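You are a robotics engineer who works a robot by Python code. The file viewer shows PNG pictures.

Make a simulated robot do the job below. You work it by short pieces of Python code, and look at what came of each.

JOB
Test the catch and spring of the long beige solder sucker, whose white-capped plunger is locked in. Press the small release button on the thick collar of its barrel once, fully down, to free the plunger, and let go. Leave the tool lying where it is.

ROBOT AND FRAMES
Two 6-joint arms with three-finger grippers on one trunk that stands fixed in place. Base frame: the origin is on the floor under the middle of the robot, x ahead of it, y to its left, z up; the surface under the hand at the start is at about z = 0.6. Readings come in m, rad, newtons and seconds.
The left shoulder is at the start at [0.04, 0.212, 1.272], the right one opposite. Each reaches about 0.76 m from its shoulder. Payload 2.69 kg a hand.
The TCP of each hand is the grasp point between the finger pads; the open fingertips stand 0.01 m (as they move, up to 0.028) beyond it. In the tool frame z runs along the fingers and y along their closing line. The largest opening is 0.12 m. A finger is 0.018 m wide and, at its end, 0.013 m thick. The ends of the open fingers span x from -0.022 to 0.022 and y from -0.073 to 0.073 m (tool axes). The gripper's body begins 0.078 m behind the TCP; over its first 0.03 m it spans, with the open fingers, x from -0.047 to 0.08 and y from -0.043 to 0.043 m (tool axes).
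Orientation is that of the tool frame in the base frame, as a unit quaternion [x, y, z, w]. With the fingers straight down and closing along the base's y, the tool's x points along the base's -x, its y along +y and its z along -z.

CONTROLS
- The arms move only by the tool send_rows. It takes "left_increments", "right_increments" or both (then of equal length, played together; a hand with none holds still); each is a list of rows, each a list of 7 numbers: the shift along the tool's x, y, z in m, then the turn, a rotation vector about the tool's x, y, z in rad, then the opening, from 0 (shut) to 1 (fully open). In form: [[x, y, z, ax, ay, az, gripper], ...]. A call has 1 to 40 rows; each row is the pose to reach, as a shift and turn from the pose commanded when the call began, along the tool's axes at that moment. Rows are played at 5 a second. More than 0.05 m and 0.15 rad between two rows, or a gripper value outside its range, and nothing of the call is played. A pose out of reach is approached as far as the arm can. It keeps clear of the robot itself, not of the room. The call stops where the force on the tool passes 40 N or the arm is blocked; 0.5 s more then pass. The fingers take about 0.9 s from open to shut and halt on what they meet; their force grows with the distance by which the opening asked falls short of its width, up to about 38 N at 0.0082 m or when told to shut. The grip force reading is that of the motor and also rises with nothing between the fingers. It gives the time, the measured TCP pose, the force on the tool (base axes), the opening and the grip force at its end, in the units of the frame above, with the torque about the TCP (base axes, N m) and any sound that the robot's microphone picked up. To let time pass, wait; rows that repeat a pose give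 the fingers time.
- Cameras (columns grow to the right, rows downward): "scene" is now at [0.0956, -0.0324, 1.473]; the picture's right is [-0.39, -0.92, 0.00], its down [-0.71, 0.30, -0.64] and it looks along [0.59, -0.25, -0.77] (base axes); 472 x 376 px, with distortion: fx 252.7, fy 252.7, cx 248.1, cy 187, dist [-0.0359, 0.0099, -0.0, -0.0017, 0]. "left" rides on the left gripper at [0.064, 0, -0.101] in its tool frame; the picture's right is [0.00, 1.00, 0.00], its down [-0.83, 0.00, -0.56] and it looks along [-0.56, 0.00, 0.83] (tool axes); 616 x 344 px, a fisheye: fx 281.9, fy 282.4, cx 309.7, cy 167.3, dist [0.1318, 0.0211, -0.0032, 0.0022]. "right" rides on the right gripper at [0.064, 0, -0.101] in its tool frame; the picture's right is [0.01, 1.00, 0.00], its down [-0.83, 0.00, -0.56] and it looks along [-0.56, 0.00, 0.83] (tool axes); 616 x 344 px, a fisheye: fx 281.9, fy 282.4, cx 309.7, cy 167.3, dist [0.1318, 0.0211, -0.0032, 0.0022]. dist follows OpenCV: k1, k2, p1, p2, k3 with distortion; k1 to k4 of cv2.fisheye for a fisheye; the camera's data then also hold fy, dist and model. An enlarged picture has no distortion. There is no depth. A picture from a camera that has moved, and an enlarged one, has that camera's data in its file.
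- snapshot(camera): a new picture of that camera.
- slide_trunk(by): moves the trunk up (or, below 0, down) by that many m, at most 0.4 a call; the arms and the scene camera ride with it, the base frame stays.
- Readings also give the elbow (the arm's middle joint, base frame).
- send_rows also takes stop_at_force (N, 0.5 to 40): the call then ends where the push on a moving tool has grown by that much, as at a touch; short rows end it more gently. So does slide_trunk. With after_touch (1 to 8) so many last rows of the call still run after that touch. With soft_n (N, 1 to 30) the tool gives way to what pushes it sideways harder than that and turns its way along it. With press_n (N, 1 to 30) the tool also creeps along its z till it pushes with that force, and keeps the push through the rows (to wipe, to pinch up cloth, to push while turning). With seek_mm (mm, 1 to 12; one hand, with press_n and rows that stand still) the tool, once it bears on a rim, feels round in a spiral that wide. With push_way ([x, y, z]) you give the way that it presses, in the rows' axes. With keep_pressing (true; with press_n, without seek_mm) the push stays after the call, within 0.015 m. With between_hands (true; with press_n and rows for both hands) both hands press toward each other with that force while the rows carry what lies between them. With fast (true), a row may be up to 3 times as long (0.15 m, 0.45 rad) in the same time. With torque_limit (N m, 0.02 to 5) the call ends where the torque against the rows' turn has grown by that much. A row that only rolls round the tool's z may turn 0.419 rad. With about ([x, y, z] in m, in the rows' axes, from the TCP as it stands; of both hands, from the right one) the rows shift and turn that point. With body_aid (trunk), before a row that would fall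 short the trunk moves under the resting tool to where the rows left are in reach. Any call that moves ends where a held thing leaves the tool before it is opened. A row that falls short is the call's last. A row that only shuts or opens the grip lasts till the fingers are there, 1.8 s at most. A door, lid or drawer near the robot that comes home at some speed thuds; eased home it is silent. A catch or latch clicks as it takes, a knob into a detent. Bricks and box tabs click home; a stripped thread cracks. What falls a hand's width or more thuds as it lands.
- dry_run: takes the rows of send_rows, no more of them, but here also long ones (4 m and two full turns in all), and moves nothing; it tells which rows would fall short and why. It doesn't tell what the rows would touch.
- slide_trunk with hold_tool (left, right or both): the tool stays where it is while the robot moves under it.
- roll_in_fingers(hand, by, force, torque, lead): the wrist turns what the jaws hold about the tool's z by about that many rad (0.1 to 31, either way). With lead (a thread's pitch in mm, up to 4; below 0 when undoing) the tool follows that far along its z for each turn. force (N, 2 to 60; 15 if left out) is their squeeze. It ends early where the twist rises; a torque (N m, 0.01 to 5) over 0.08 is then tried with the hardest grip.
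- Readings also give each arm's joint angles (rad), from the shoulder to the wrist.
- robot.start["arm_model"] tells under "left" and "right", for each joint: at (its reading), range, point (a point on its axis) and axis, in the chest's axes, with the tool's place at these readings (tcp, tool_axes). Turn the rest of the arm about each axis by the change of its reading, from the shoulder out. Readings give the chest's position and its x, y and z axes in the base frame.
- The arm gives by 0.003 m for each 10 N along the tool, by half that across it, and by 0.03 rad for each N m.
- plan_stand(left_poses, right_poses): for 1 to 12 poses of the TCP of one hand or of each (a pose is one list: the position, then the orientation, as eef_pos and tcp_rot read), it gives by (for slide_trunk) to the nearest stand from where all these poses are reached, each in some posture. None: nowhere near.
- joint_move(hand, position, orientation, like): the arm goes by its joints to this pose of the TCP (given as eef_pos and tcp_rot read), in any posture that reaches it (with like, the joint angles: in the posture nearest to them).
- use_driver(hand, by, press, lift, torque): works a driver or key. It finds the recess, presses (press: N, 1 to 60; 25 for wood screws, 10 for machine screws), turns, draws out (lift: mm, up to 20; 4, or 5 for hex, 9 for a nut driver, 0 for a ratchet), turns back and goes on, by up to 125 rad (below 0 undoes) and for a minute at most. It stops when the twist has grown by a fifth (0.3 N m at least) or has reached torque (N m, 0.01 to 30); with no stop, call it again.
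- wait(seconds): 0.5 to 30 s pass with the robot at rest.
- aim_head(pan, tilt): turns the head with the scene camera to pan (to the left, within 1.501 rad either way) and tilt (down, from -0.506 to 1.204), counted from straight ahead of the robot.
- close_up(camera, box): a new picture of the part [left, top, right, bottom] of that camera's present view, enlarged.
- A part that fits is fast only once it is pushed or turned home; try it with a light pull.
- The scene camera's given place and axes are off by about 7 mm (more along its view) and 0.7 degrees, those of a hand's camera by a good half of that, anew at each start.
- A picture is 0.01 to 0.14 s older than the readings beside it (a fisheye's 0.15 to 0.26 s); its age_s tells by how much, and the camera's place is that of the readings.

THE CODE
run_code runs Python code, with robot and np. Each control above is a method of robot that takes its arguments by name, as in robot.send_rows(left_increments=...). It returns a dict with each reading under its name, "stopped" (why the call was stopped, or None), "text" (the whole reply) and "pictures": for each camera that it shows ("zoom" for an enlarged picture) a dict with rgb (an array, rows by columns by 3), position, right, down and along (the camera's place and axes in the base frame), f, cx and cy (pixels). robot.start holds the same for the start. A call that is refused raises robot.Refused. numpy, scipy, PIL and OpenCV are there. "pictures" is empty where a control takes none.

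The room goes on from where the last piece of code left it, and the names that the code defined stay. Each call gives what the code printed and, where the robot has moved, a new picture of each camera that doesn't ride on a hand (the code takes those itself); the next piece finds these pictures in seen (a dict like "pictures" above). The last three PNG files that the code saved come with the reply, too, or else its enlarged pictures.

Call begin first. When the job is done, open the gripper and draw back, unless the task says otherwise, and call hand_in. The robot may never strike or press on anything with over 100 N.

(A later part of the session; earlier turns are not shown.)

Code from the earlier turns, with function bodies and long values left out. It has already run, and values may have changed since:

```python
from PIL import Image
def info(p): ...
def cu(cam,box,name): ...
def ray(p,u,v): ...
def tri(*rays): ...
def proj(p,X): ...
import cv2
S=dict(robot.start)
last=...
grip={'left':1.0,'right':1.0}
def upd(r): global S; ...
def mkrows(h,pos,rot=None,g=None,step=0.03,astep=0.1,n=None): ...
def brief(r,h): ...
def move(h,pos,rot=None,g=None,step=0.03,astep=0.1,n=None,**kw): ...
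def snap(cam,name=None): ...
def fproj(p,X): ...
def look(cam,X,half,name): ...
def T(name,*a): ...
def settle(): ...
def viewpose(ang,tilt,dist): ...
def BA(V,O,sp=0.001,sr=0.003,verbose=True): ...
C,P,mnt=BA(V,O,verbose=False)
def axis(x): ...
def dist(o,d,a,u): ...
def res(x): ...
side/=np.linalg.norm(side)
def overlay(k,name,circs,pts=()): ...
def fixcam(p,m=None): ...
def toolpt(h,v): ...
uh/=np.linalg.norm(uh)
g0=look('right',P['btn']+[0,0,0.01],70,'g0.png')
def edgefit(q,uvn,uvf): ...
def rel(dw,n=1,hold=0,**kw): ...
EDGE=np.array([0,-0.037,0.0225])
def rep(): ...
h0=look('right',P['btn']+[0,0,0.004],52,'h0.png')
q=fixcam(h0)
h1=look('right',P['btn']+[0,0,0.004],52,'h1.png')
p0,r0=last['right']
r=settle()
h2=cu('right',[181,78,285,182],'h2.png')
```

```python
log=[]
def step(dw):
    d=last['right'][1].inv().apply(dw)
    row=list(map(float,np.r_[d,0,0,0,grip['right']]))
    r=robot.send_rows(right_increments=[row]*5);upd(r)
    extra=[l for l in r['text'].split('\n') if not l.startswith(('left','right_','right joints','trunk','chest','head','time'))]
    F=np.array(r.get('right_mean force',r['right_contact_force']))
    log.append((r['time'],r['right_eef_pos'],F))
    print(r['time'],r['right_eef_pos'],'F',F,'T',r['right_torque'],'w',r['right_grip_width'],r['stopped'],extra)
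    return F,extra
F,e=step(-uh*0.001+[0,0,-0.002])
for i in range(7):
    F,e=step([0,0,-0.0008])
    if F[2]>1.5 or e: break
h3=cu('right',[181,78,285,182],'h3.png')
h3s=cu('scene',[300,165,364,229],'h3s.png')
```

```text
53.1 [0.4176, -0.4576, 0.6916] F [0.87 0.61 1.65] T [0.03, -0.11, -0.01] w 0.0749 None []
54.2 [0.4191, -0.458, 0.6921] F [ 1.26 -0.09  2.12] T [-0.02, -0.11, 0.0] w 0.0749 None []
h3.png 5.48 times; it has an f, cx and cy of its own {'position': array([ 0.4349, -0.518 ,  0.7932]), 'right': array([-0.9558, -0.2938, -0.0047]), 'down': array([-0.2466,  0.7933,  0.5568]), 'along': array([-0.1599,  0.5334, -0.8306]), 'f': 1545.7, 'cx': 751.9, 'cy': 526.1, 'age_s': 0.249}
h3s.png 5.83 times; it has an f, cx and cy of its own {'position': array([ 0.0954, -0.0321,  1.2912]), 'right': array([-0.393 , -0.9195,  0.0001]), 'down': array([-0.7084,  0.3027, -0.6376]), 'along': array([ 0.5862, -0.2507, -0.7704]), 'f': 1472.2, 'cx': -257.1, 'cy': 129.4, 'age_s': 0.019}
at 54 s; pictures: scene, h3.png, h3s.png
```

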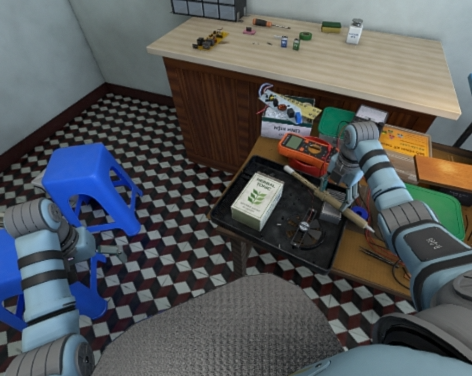

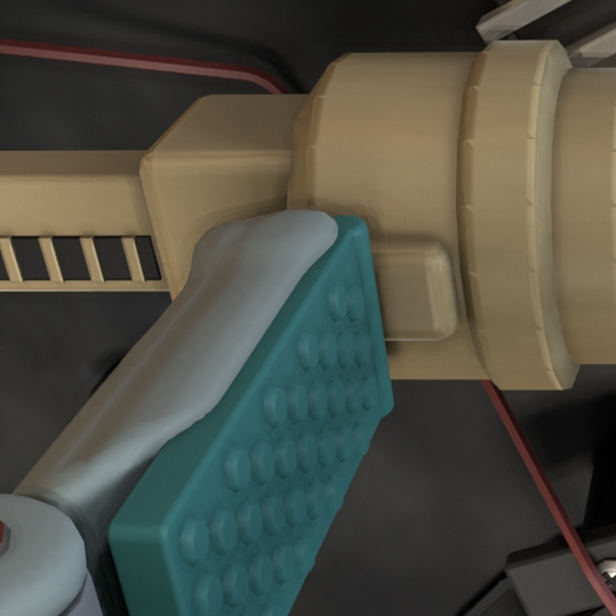

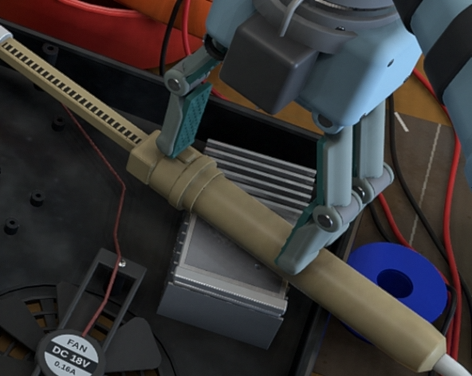

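```python
for i in range(5):
    F,e=step([0,0,-0.0006])
    if F[2]>5.5 or e: break
h4=cu('right',[181,78,285,182],'h4.png')
h4s=cu('scene',[300,165,364,229],'h4s.png')
h4t=cu('scene',[270,150,390,250],'h4t.png')
```

```text
55.3 [0.4194, -0.4578, 0.6918] F [0.5  0.32 2.16] T [0.04, -0.1, 0.02] w 0.0749 None ['heard: click']
h4.png 5.48 times; it has an f, cx and cy of its own {'position': array([ 0.4352, -0.5179,  0.7927]), 'right': array([-0.9556, -0.2945, -0.0047]), 'down': array([-0.247 ,  0.7929,  0.5571]), 'along': array([-0.1603,  0.5336, -0.8304]), 'f': 1545.7, 'cx': 751.9, 'cy': 526.1, 'age_s': 0.246}
h4s.png 5.83 times; it has an f, cx and cy of its own {'position': array([ 0.0953, -0.032 ,  1.2912]), 'right': array([-0.393 , -0.9195,  0.0002]), 'down': array([-0.7084,  0.3026, -0.6376]), 'along': array([ 0.5863, -0.2507, -0.7703]), 'f': 1472.2, 'cx': -257.1, 'cy': 129.4, 'age_s': 0.016}
h4t.png 3.71 times; it has an f, cx and cy of its own {'position': array([ 0.0953, -0.032 ,  1.2912]), 'right': array([-0.393 , -0.9195,  0.0002]), 'down': array([-0.7084,  0.3026, -0.6376]), 'along': array([ 0.5863, -0.2507, -0.7703]), 'f': 937.5, 'cx': -72.1, 'cy': 139.1, 'age_s': 0.016}
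at 55 s; pictures: scene, h4.png, h4s.png, h4t.png
```

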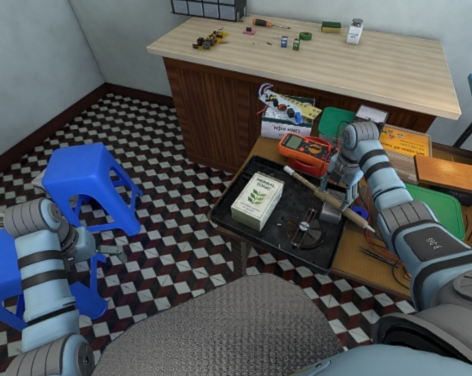

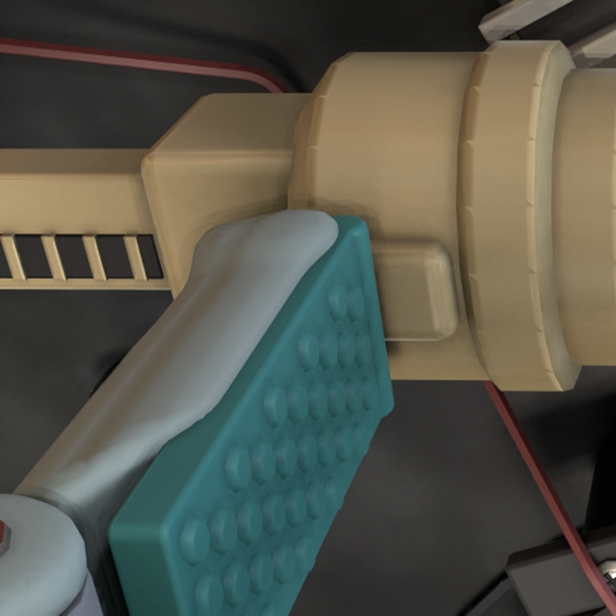

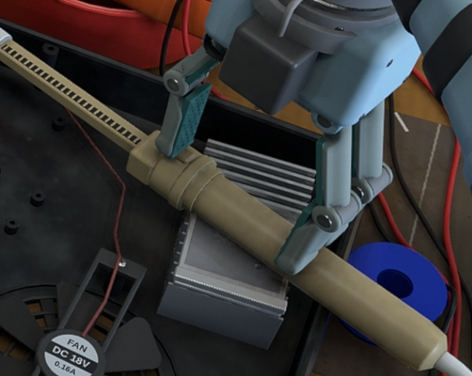

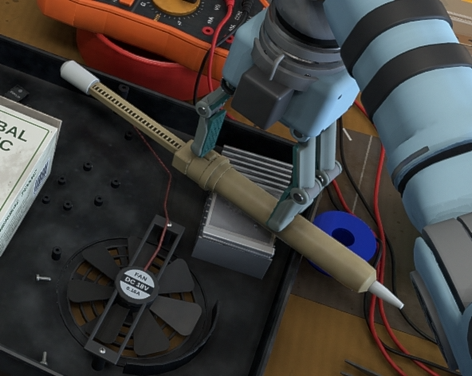

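```python
pics=[h2,h3,h4]
for i in range(5):
    F,e=step([0,0,-0.0005])
    pics.append(robot.close_up(camera='right',box=[181,78,285,182])['pictures']['zoom'])
    if F[2]>4.5 or e: break
Image.fromarray(np.hstack([cv2.resize(p['rgb'][170:420,340:616],None,fx=1,fy=1) for p in [pics[0],pics[2]]+pics[-3:]])).save('strip.png')
h5=cu('right',[181,78,285,182],'h5.png')
h5t=cu('scene',[270,150,390,250],'h5t.png')
```

```text
56.4 [0.4191, -0.4584, 0.6916] F [0.15 0.87 2.39] T [0.05, -0.12, 0.04] w 0.0749 None []
57.5 [0.4192, -0.4585, 0.6916] F [0.07 0.91 2.58] T [0.04, -0.1, 0.01] w 0.0749 None []
58.6 [0.4169, -0.4571, 0.6894] F [0.39 0.5  2.99] T [0.03, -0.13, 0.01] w 0.0749 None []
59.7 [0.4167, -0.4569, 0.689] F [ 1.57 -0.3   4.14] T [0.0, -0.16, -0.02] w 0.0751 None []
60.8 [0.4166, -0.4569, 0.689] F [ 1.23 -0.31  4.04] T [0.02, -0.15, -0.01] w 0.0748 None []
h5.png 5.48 times; it has an f, cx and cy of its own {'position': array([ 0.4366, -0.5196,  0.7899]), 'right': array([-0.9564, -0.292 , -0.0064]), 'down': array([-0.2461,  0.794 ,  0.5559]), 'along': array([-0.1573,  0.5333, -0.8312]), 'f': 1545.7, 'cx': 751.9, 'cy': 526.1, 'age_s': 0.229}
h5t.png 3.71 times; it has an f, cx and cy of its own {'position': array([ 0.0952, -0.0319,  1.2912]), 'right': array([-0.393 , -0.9195,  0.0002]), 'down': array([-0.7083,  0.3026, -0.6377]), 'along': array([ 0.5864, -0.2508, -0.7703]), 'f': 937.5, 'cx': -72.1, 'cy': 139.1, 'age_s': 0.033}
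at 61 s; pictures: scene, strip.png, h5.png, h5t.png
```

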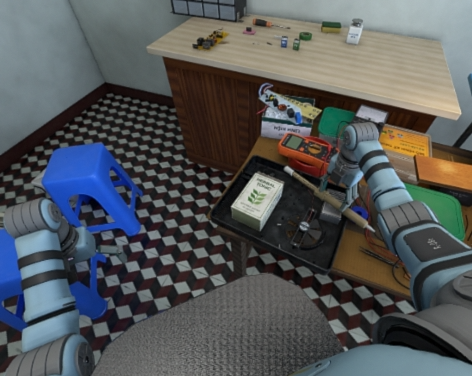

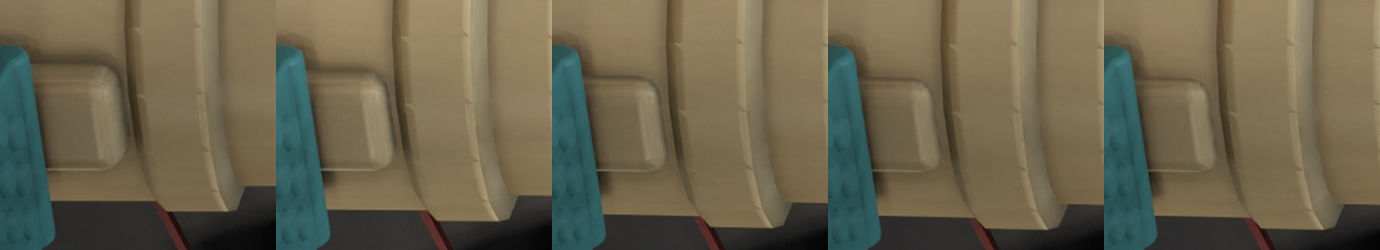

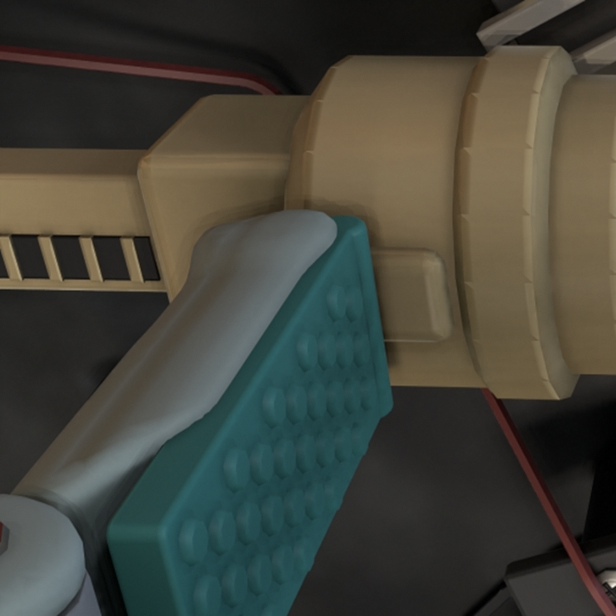

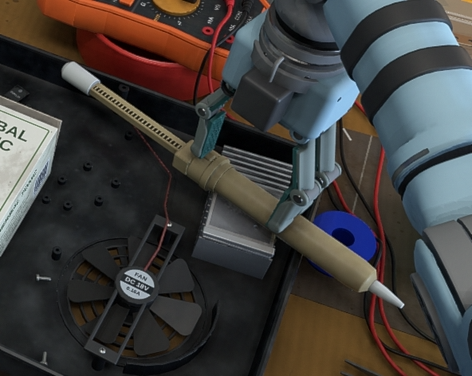

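```python
for i in range(3):
    F,e=step([0,0,-0.0005])
    pics.append(robot.close_up(camera='right',box=[181,78,285,182])['pictures']['zoom'])
    if F[2]>5.8 or e: break
Image.fromarray(np.hstack([p['rgb'][170:420,340:616] for p in [pics[0]]+pics[-4:]])).save('strip.png')
h6=cu('right',[221,102,281,162],'h6.png')
h6t=cu('scene',[270,150,390,250],'h6t.png')
```

```text
61.9 [0.4176, -0.4571, 0.6897] F [0.2  1.34 5.86] T [0.05, -0.18, -0.01] w 0.0751 None []
h6.png 8.15 times; it has an f, cx and cy of its own {'position': array([ 0.4369, -0.5197,  0.7896]), 'right': array([-0.9559, -0.2935, -0.0075]), 'down': array([-0.2479,  0.7932,  0.5562]), 'along': array([-0.1573,  0.5336, -0.831 ]), 'f': 2297.9, 'cx': 797.5, 'cy': 603.5, 'age_s': 0.226}
h6t.png 3.71 times; it has an f, cx and cy of its own {'position': array([ 0.0947, -0.0314,  1.2913]), 'right': array([-0.393 , -0.9195,  0.0004]), 'down': array([-0.708 ,  0.3023, -0.6382]), 'along': array([ 0.5867, -0.2511, -0.7699]), 'f': 937.5, 'cx': -72.1, 'cy': 139.1, 'age_s': 0.03}
at 62 s; pictures: scene, strip.png, h6.png, h6t.png
```

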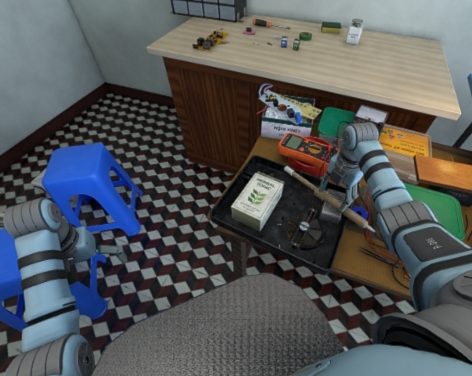

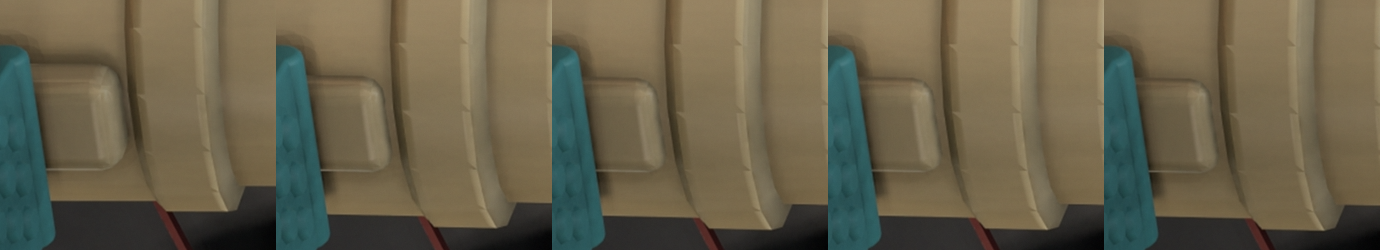

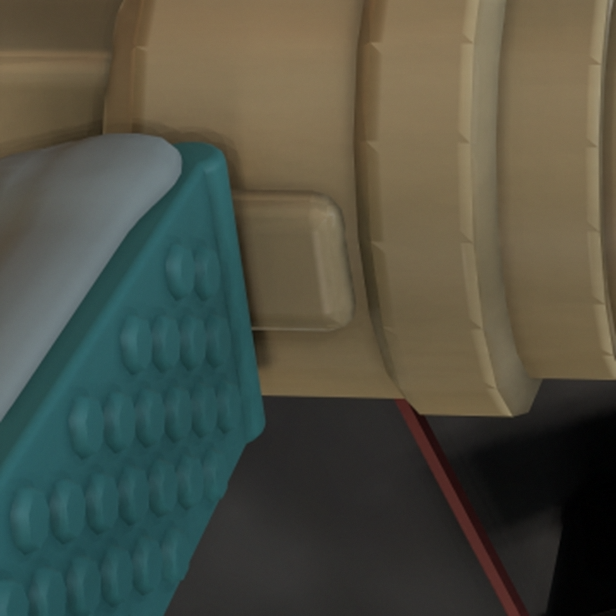

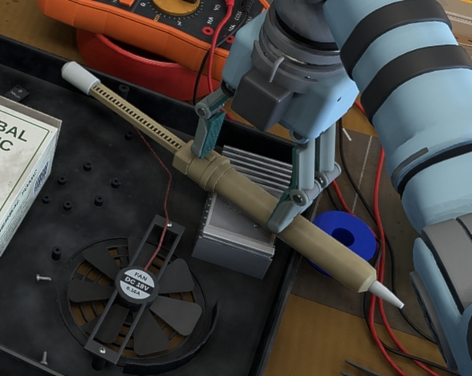

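```python
r=rel([0,0,0.010],n=10)
r=rel([0,0,0.035],n=5); r=settle(); print(r['text'])
k0=cu('right',[175,40,315,180],'k0.png')
K0=snap('right','K0.png')
k0t=cu('scene',[270,150,390,250],'k0t.png')
```

```text
right t 64.2 stop None pos [0.4177, -0.4572, 0.696] rot [0.803, -0.596, -0.001, -0.001] F [0.4, -0.9, -0.6] T [0.0, 0.01, -0.01] w 0.0749 gf 0.0
right t 65.6 stop None pos [0.4174, -0.4572, 0.7313] rot [0.803, -0.596, 0.0, -0.001] F [-0.3, 0.5, -0.4] T [0.03, 0.0, -0.05] w 0.0749 gf 0.1
time: 66.2
left_eef_pos: [0.4555, 0.2114, 0.7062]
left_tcp_rot: [0.0, 1.0, -0.001, -0.001]
left_contact_force: [0.0, -0.1, 0.0]
left_mean force: [0.35, -0.13, 0.15]
left_torque: [-0.01, 0.01, -0.01]
left_grip_width: 0.12
left_grasp_force: 0.0
left_joint angles: [0.578, -0.002, 0.0, 1.391, -0.002, -1.969, 0.0]
left_elbow: [0.2245, 0.2106, 0.8606]
right_eef_pos: [0.4175, -0.4574, 0.731]
right_tcp_rot: [0.803, -0.596, -0.001, -0.001]
right_contact_force: [-0.2, 0.3, 0.1]
right_mean force: [-0.03, 0.09, -0.21]
right_torque: [0.01, 0.02, 0.01]
right_grip_width: 0.0749
right_grasp_force: 0.1
right_joint angles: [0.576, 0.653, 0.0, 1.204, 0.56, -1.843, -2.091]
right_elbow: [0.1897, -0.3883, 0.9104]
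trunk travel left (down, up): [-0.216, 0.281]
chest position: [-0.0005, -0.0005, 1.0898]
chest axes: [[1.0, 0.0, -0.0002], [0.0, 1.0, 0.0001], [0.0002, -0.0001, 1.0]]
head pan, tilt: [-0.403, 0.88]
k0.png 4.03 times; it has an f, cx and cy of its own {'position': array([ 0.4359, -0.5194,  0.8314]), 'right': array([-0.9559, -0.2938, -0.0032]), 'down': array([-0.246 ,  0.7937,  0.5563]), 'along': array([-0.1609,  0.5325, -0.831 ]), 'f': 1135.8, 'cx': 593.5, 'cy': 561.0, 'age_s': 0.23}
k0t.png 3.71 times; it has an f, cx and cy of its own {'position': array([ 0.0956, -0.0324,  1.2912]), 'right': array([-0.393 , -0.9195,  0.    ]), 'down': array([-0.7085,  0.3029, -0.6374]), 'along': array([ 0.5861, -0.2505, -0.7705]), 'f': 937.5, 'cx': -72.1, 'cy': 139.1, 'age_s': 0.034}
at 66 s; pictures: scene, k0.png, K0.png, k0t.png
```

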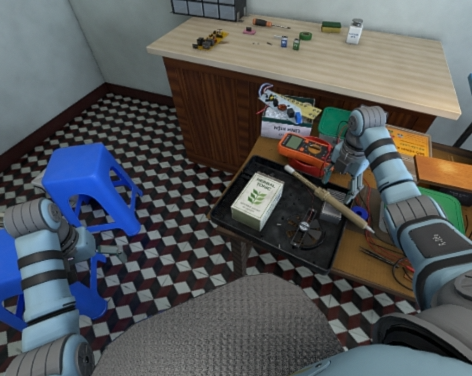

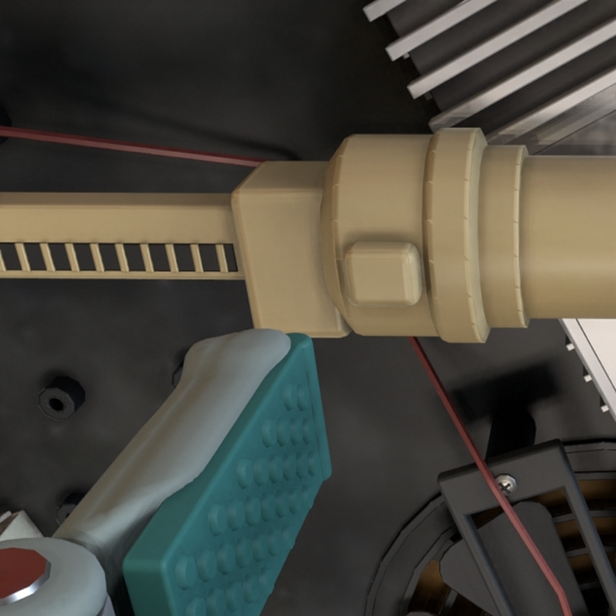

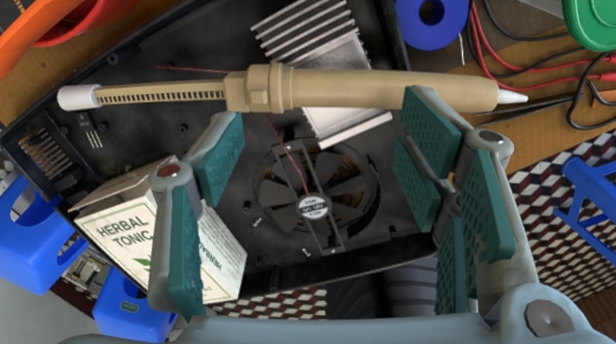

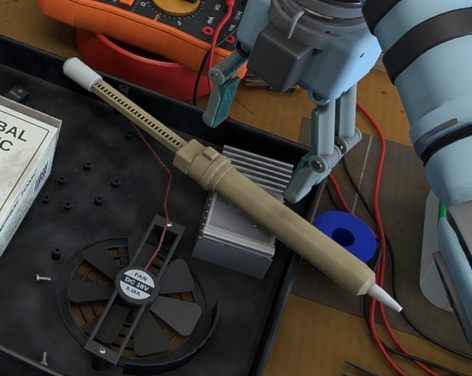

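```python
r=move('right',[0.4175,-0.4574,0.75],g=1.0,n=4)
r=robot.slide_trunk(by=0.17); upd(r); brief(r,'right')
r=robot.wait(seconds=2); upd(r)
e0=cu('scene',[260,180,380,290],'e0.png')
E0=snap('right','E0.png')
```

```text
right t 67.3 stop None pos [0.4179, -0.4588, 0.7501] rot [0.803, -0.596, -0.001, -0.001] F [-0.5, 0.0, -0.1] T [-0.01, -0.01, 0.0] w 0.1199 gf 0.0
right t 70.0 stop None pos [0.4163, -0.4585, 0.9179] rot [0.803, -0.596, -0.002, 0.0] F [0.3, 0.6, 0.7] T [0.0, 0.01, 0.0] w 0.1199 gf 0.1
e0.png 3.37 times; it has an f, cx and cy of its own {'position': array([ 0.0956, -0.0324,  1.4605]), 'right': array([-0.393 , -0.9195, -0.0001]), 'down': array([-0.7085,  0.3029, -0.6374]), 'along': array([ 0.5861, -0.2505, -0.7705]), 'f': 851.2, 'cx': -10.2, 'cy': 23.8, 'age_s': 0.04}
at 72 s; pictures: scene, e0.png, E0.png
```

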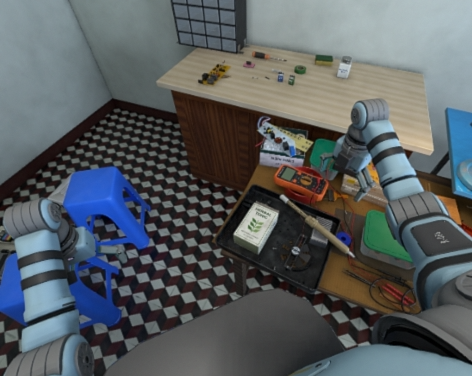

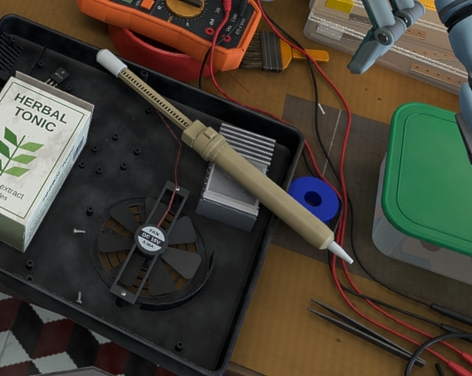

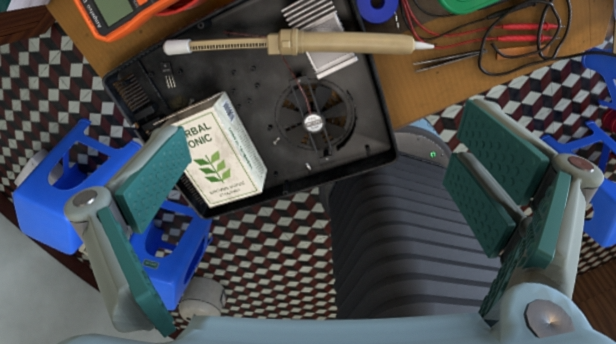

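Request:
hand_in()

```text
Handed in.
```

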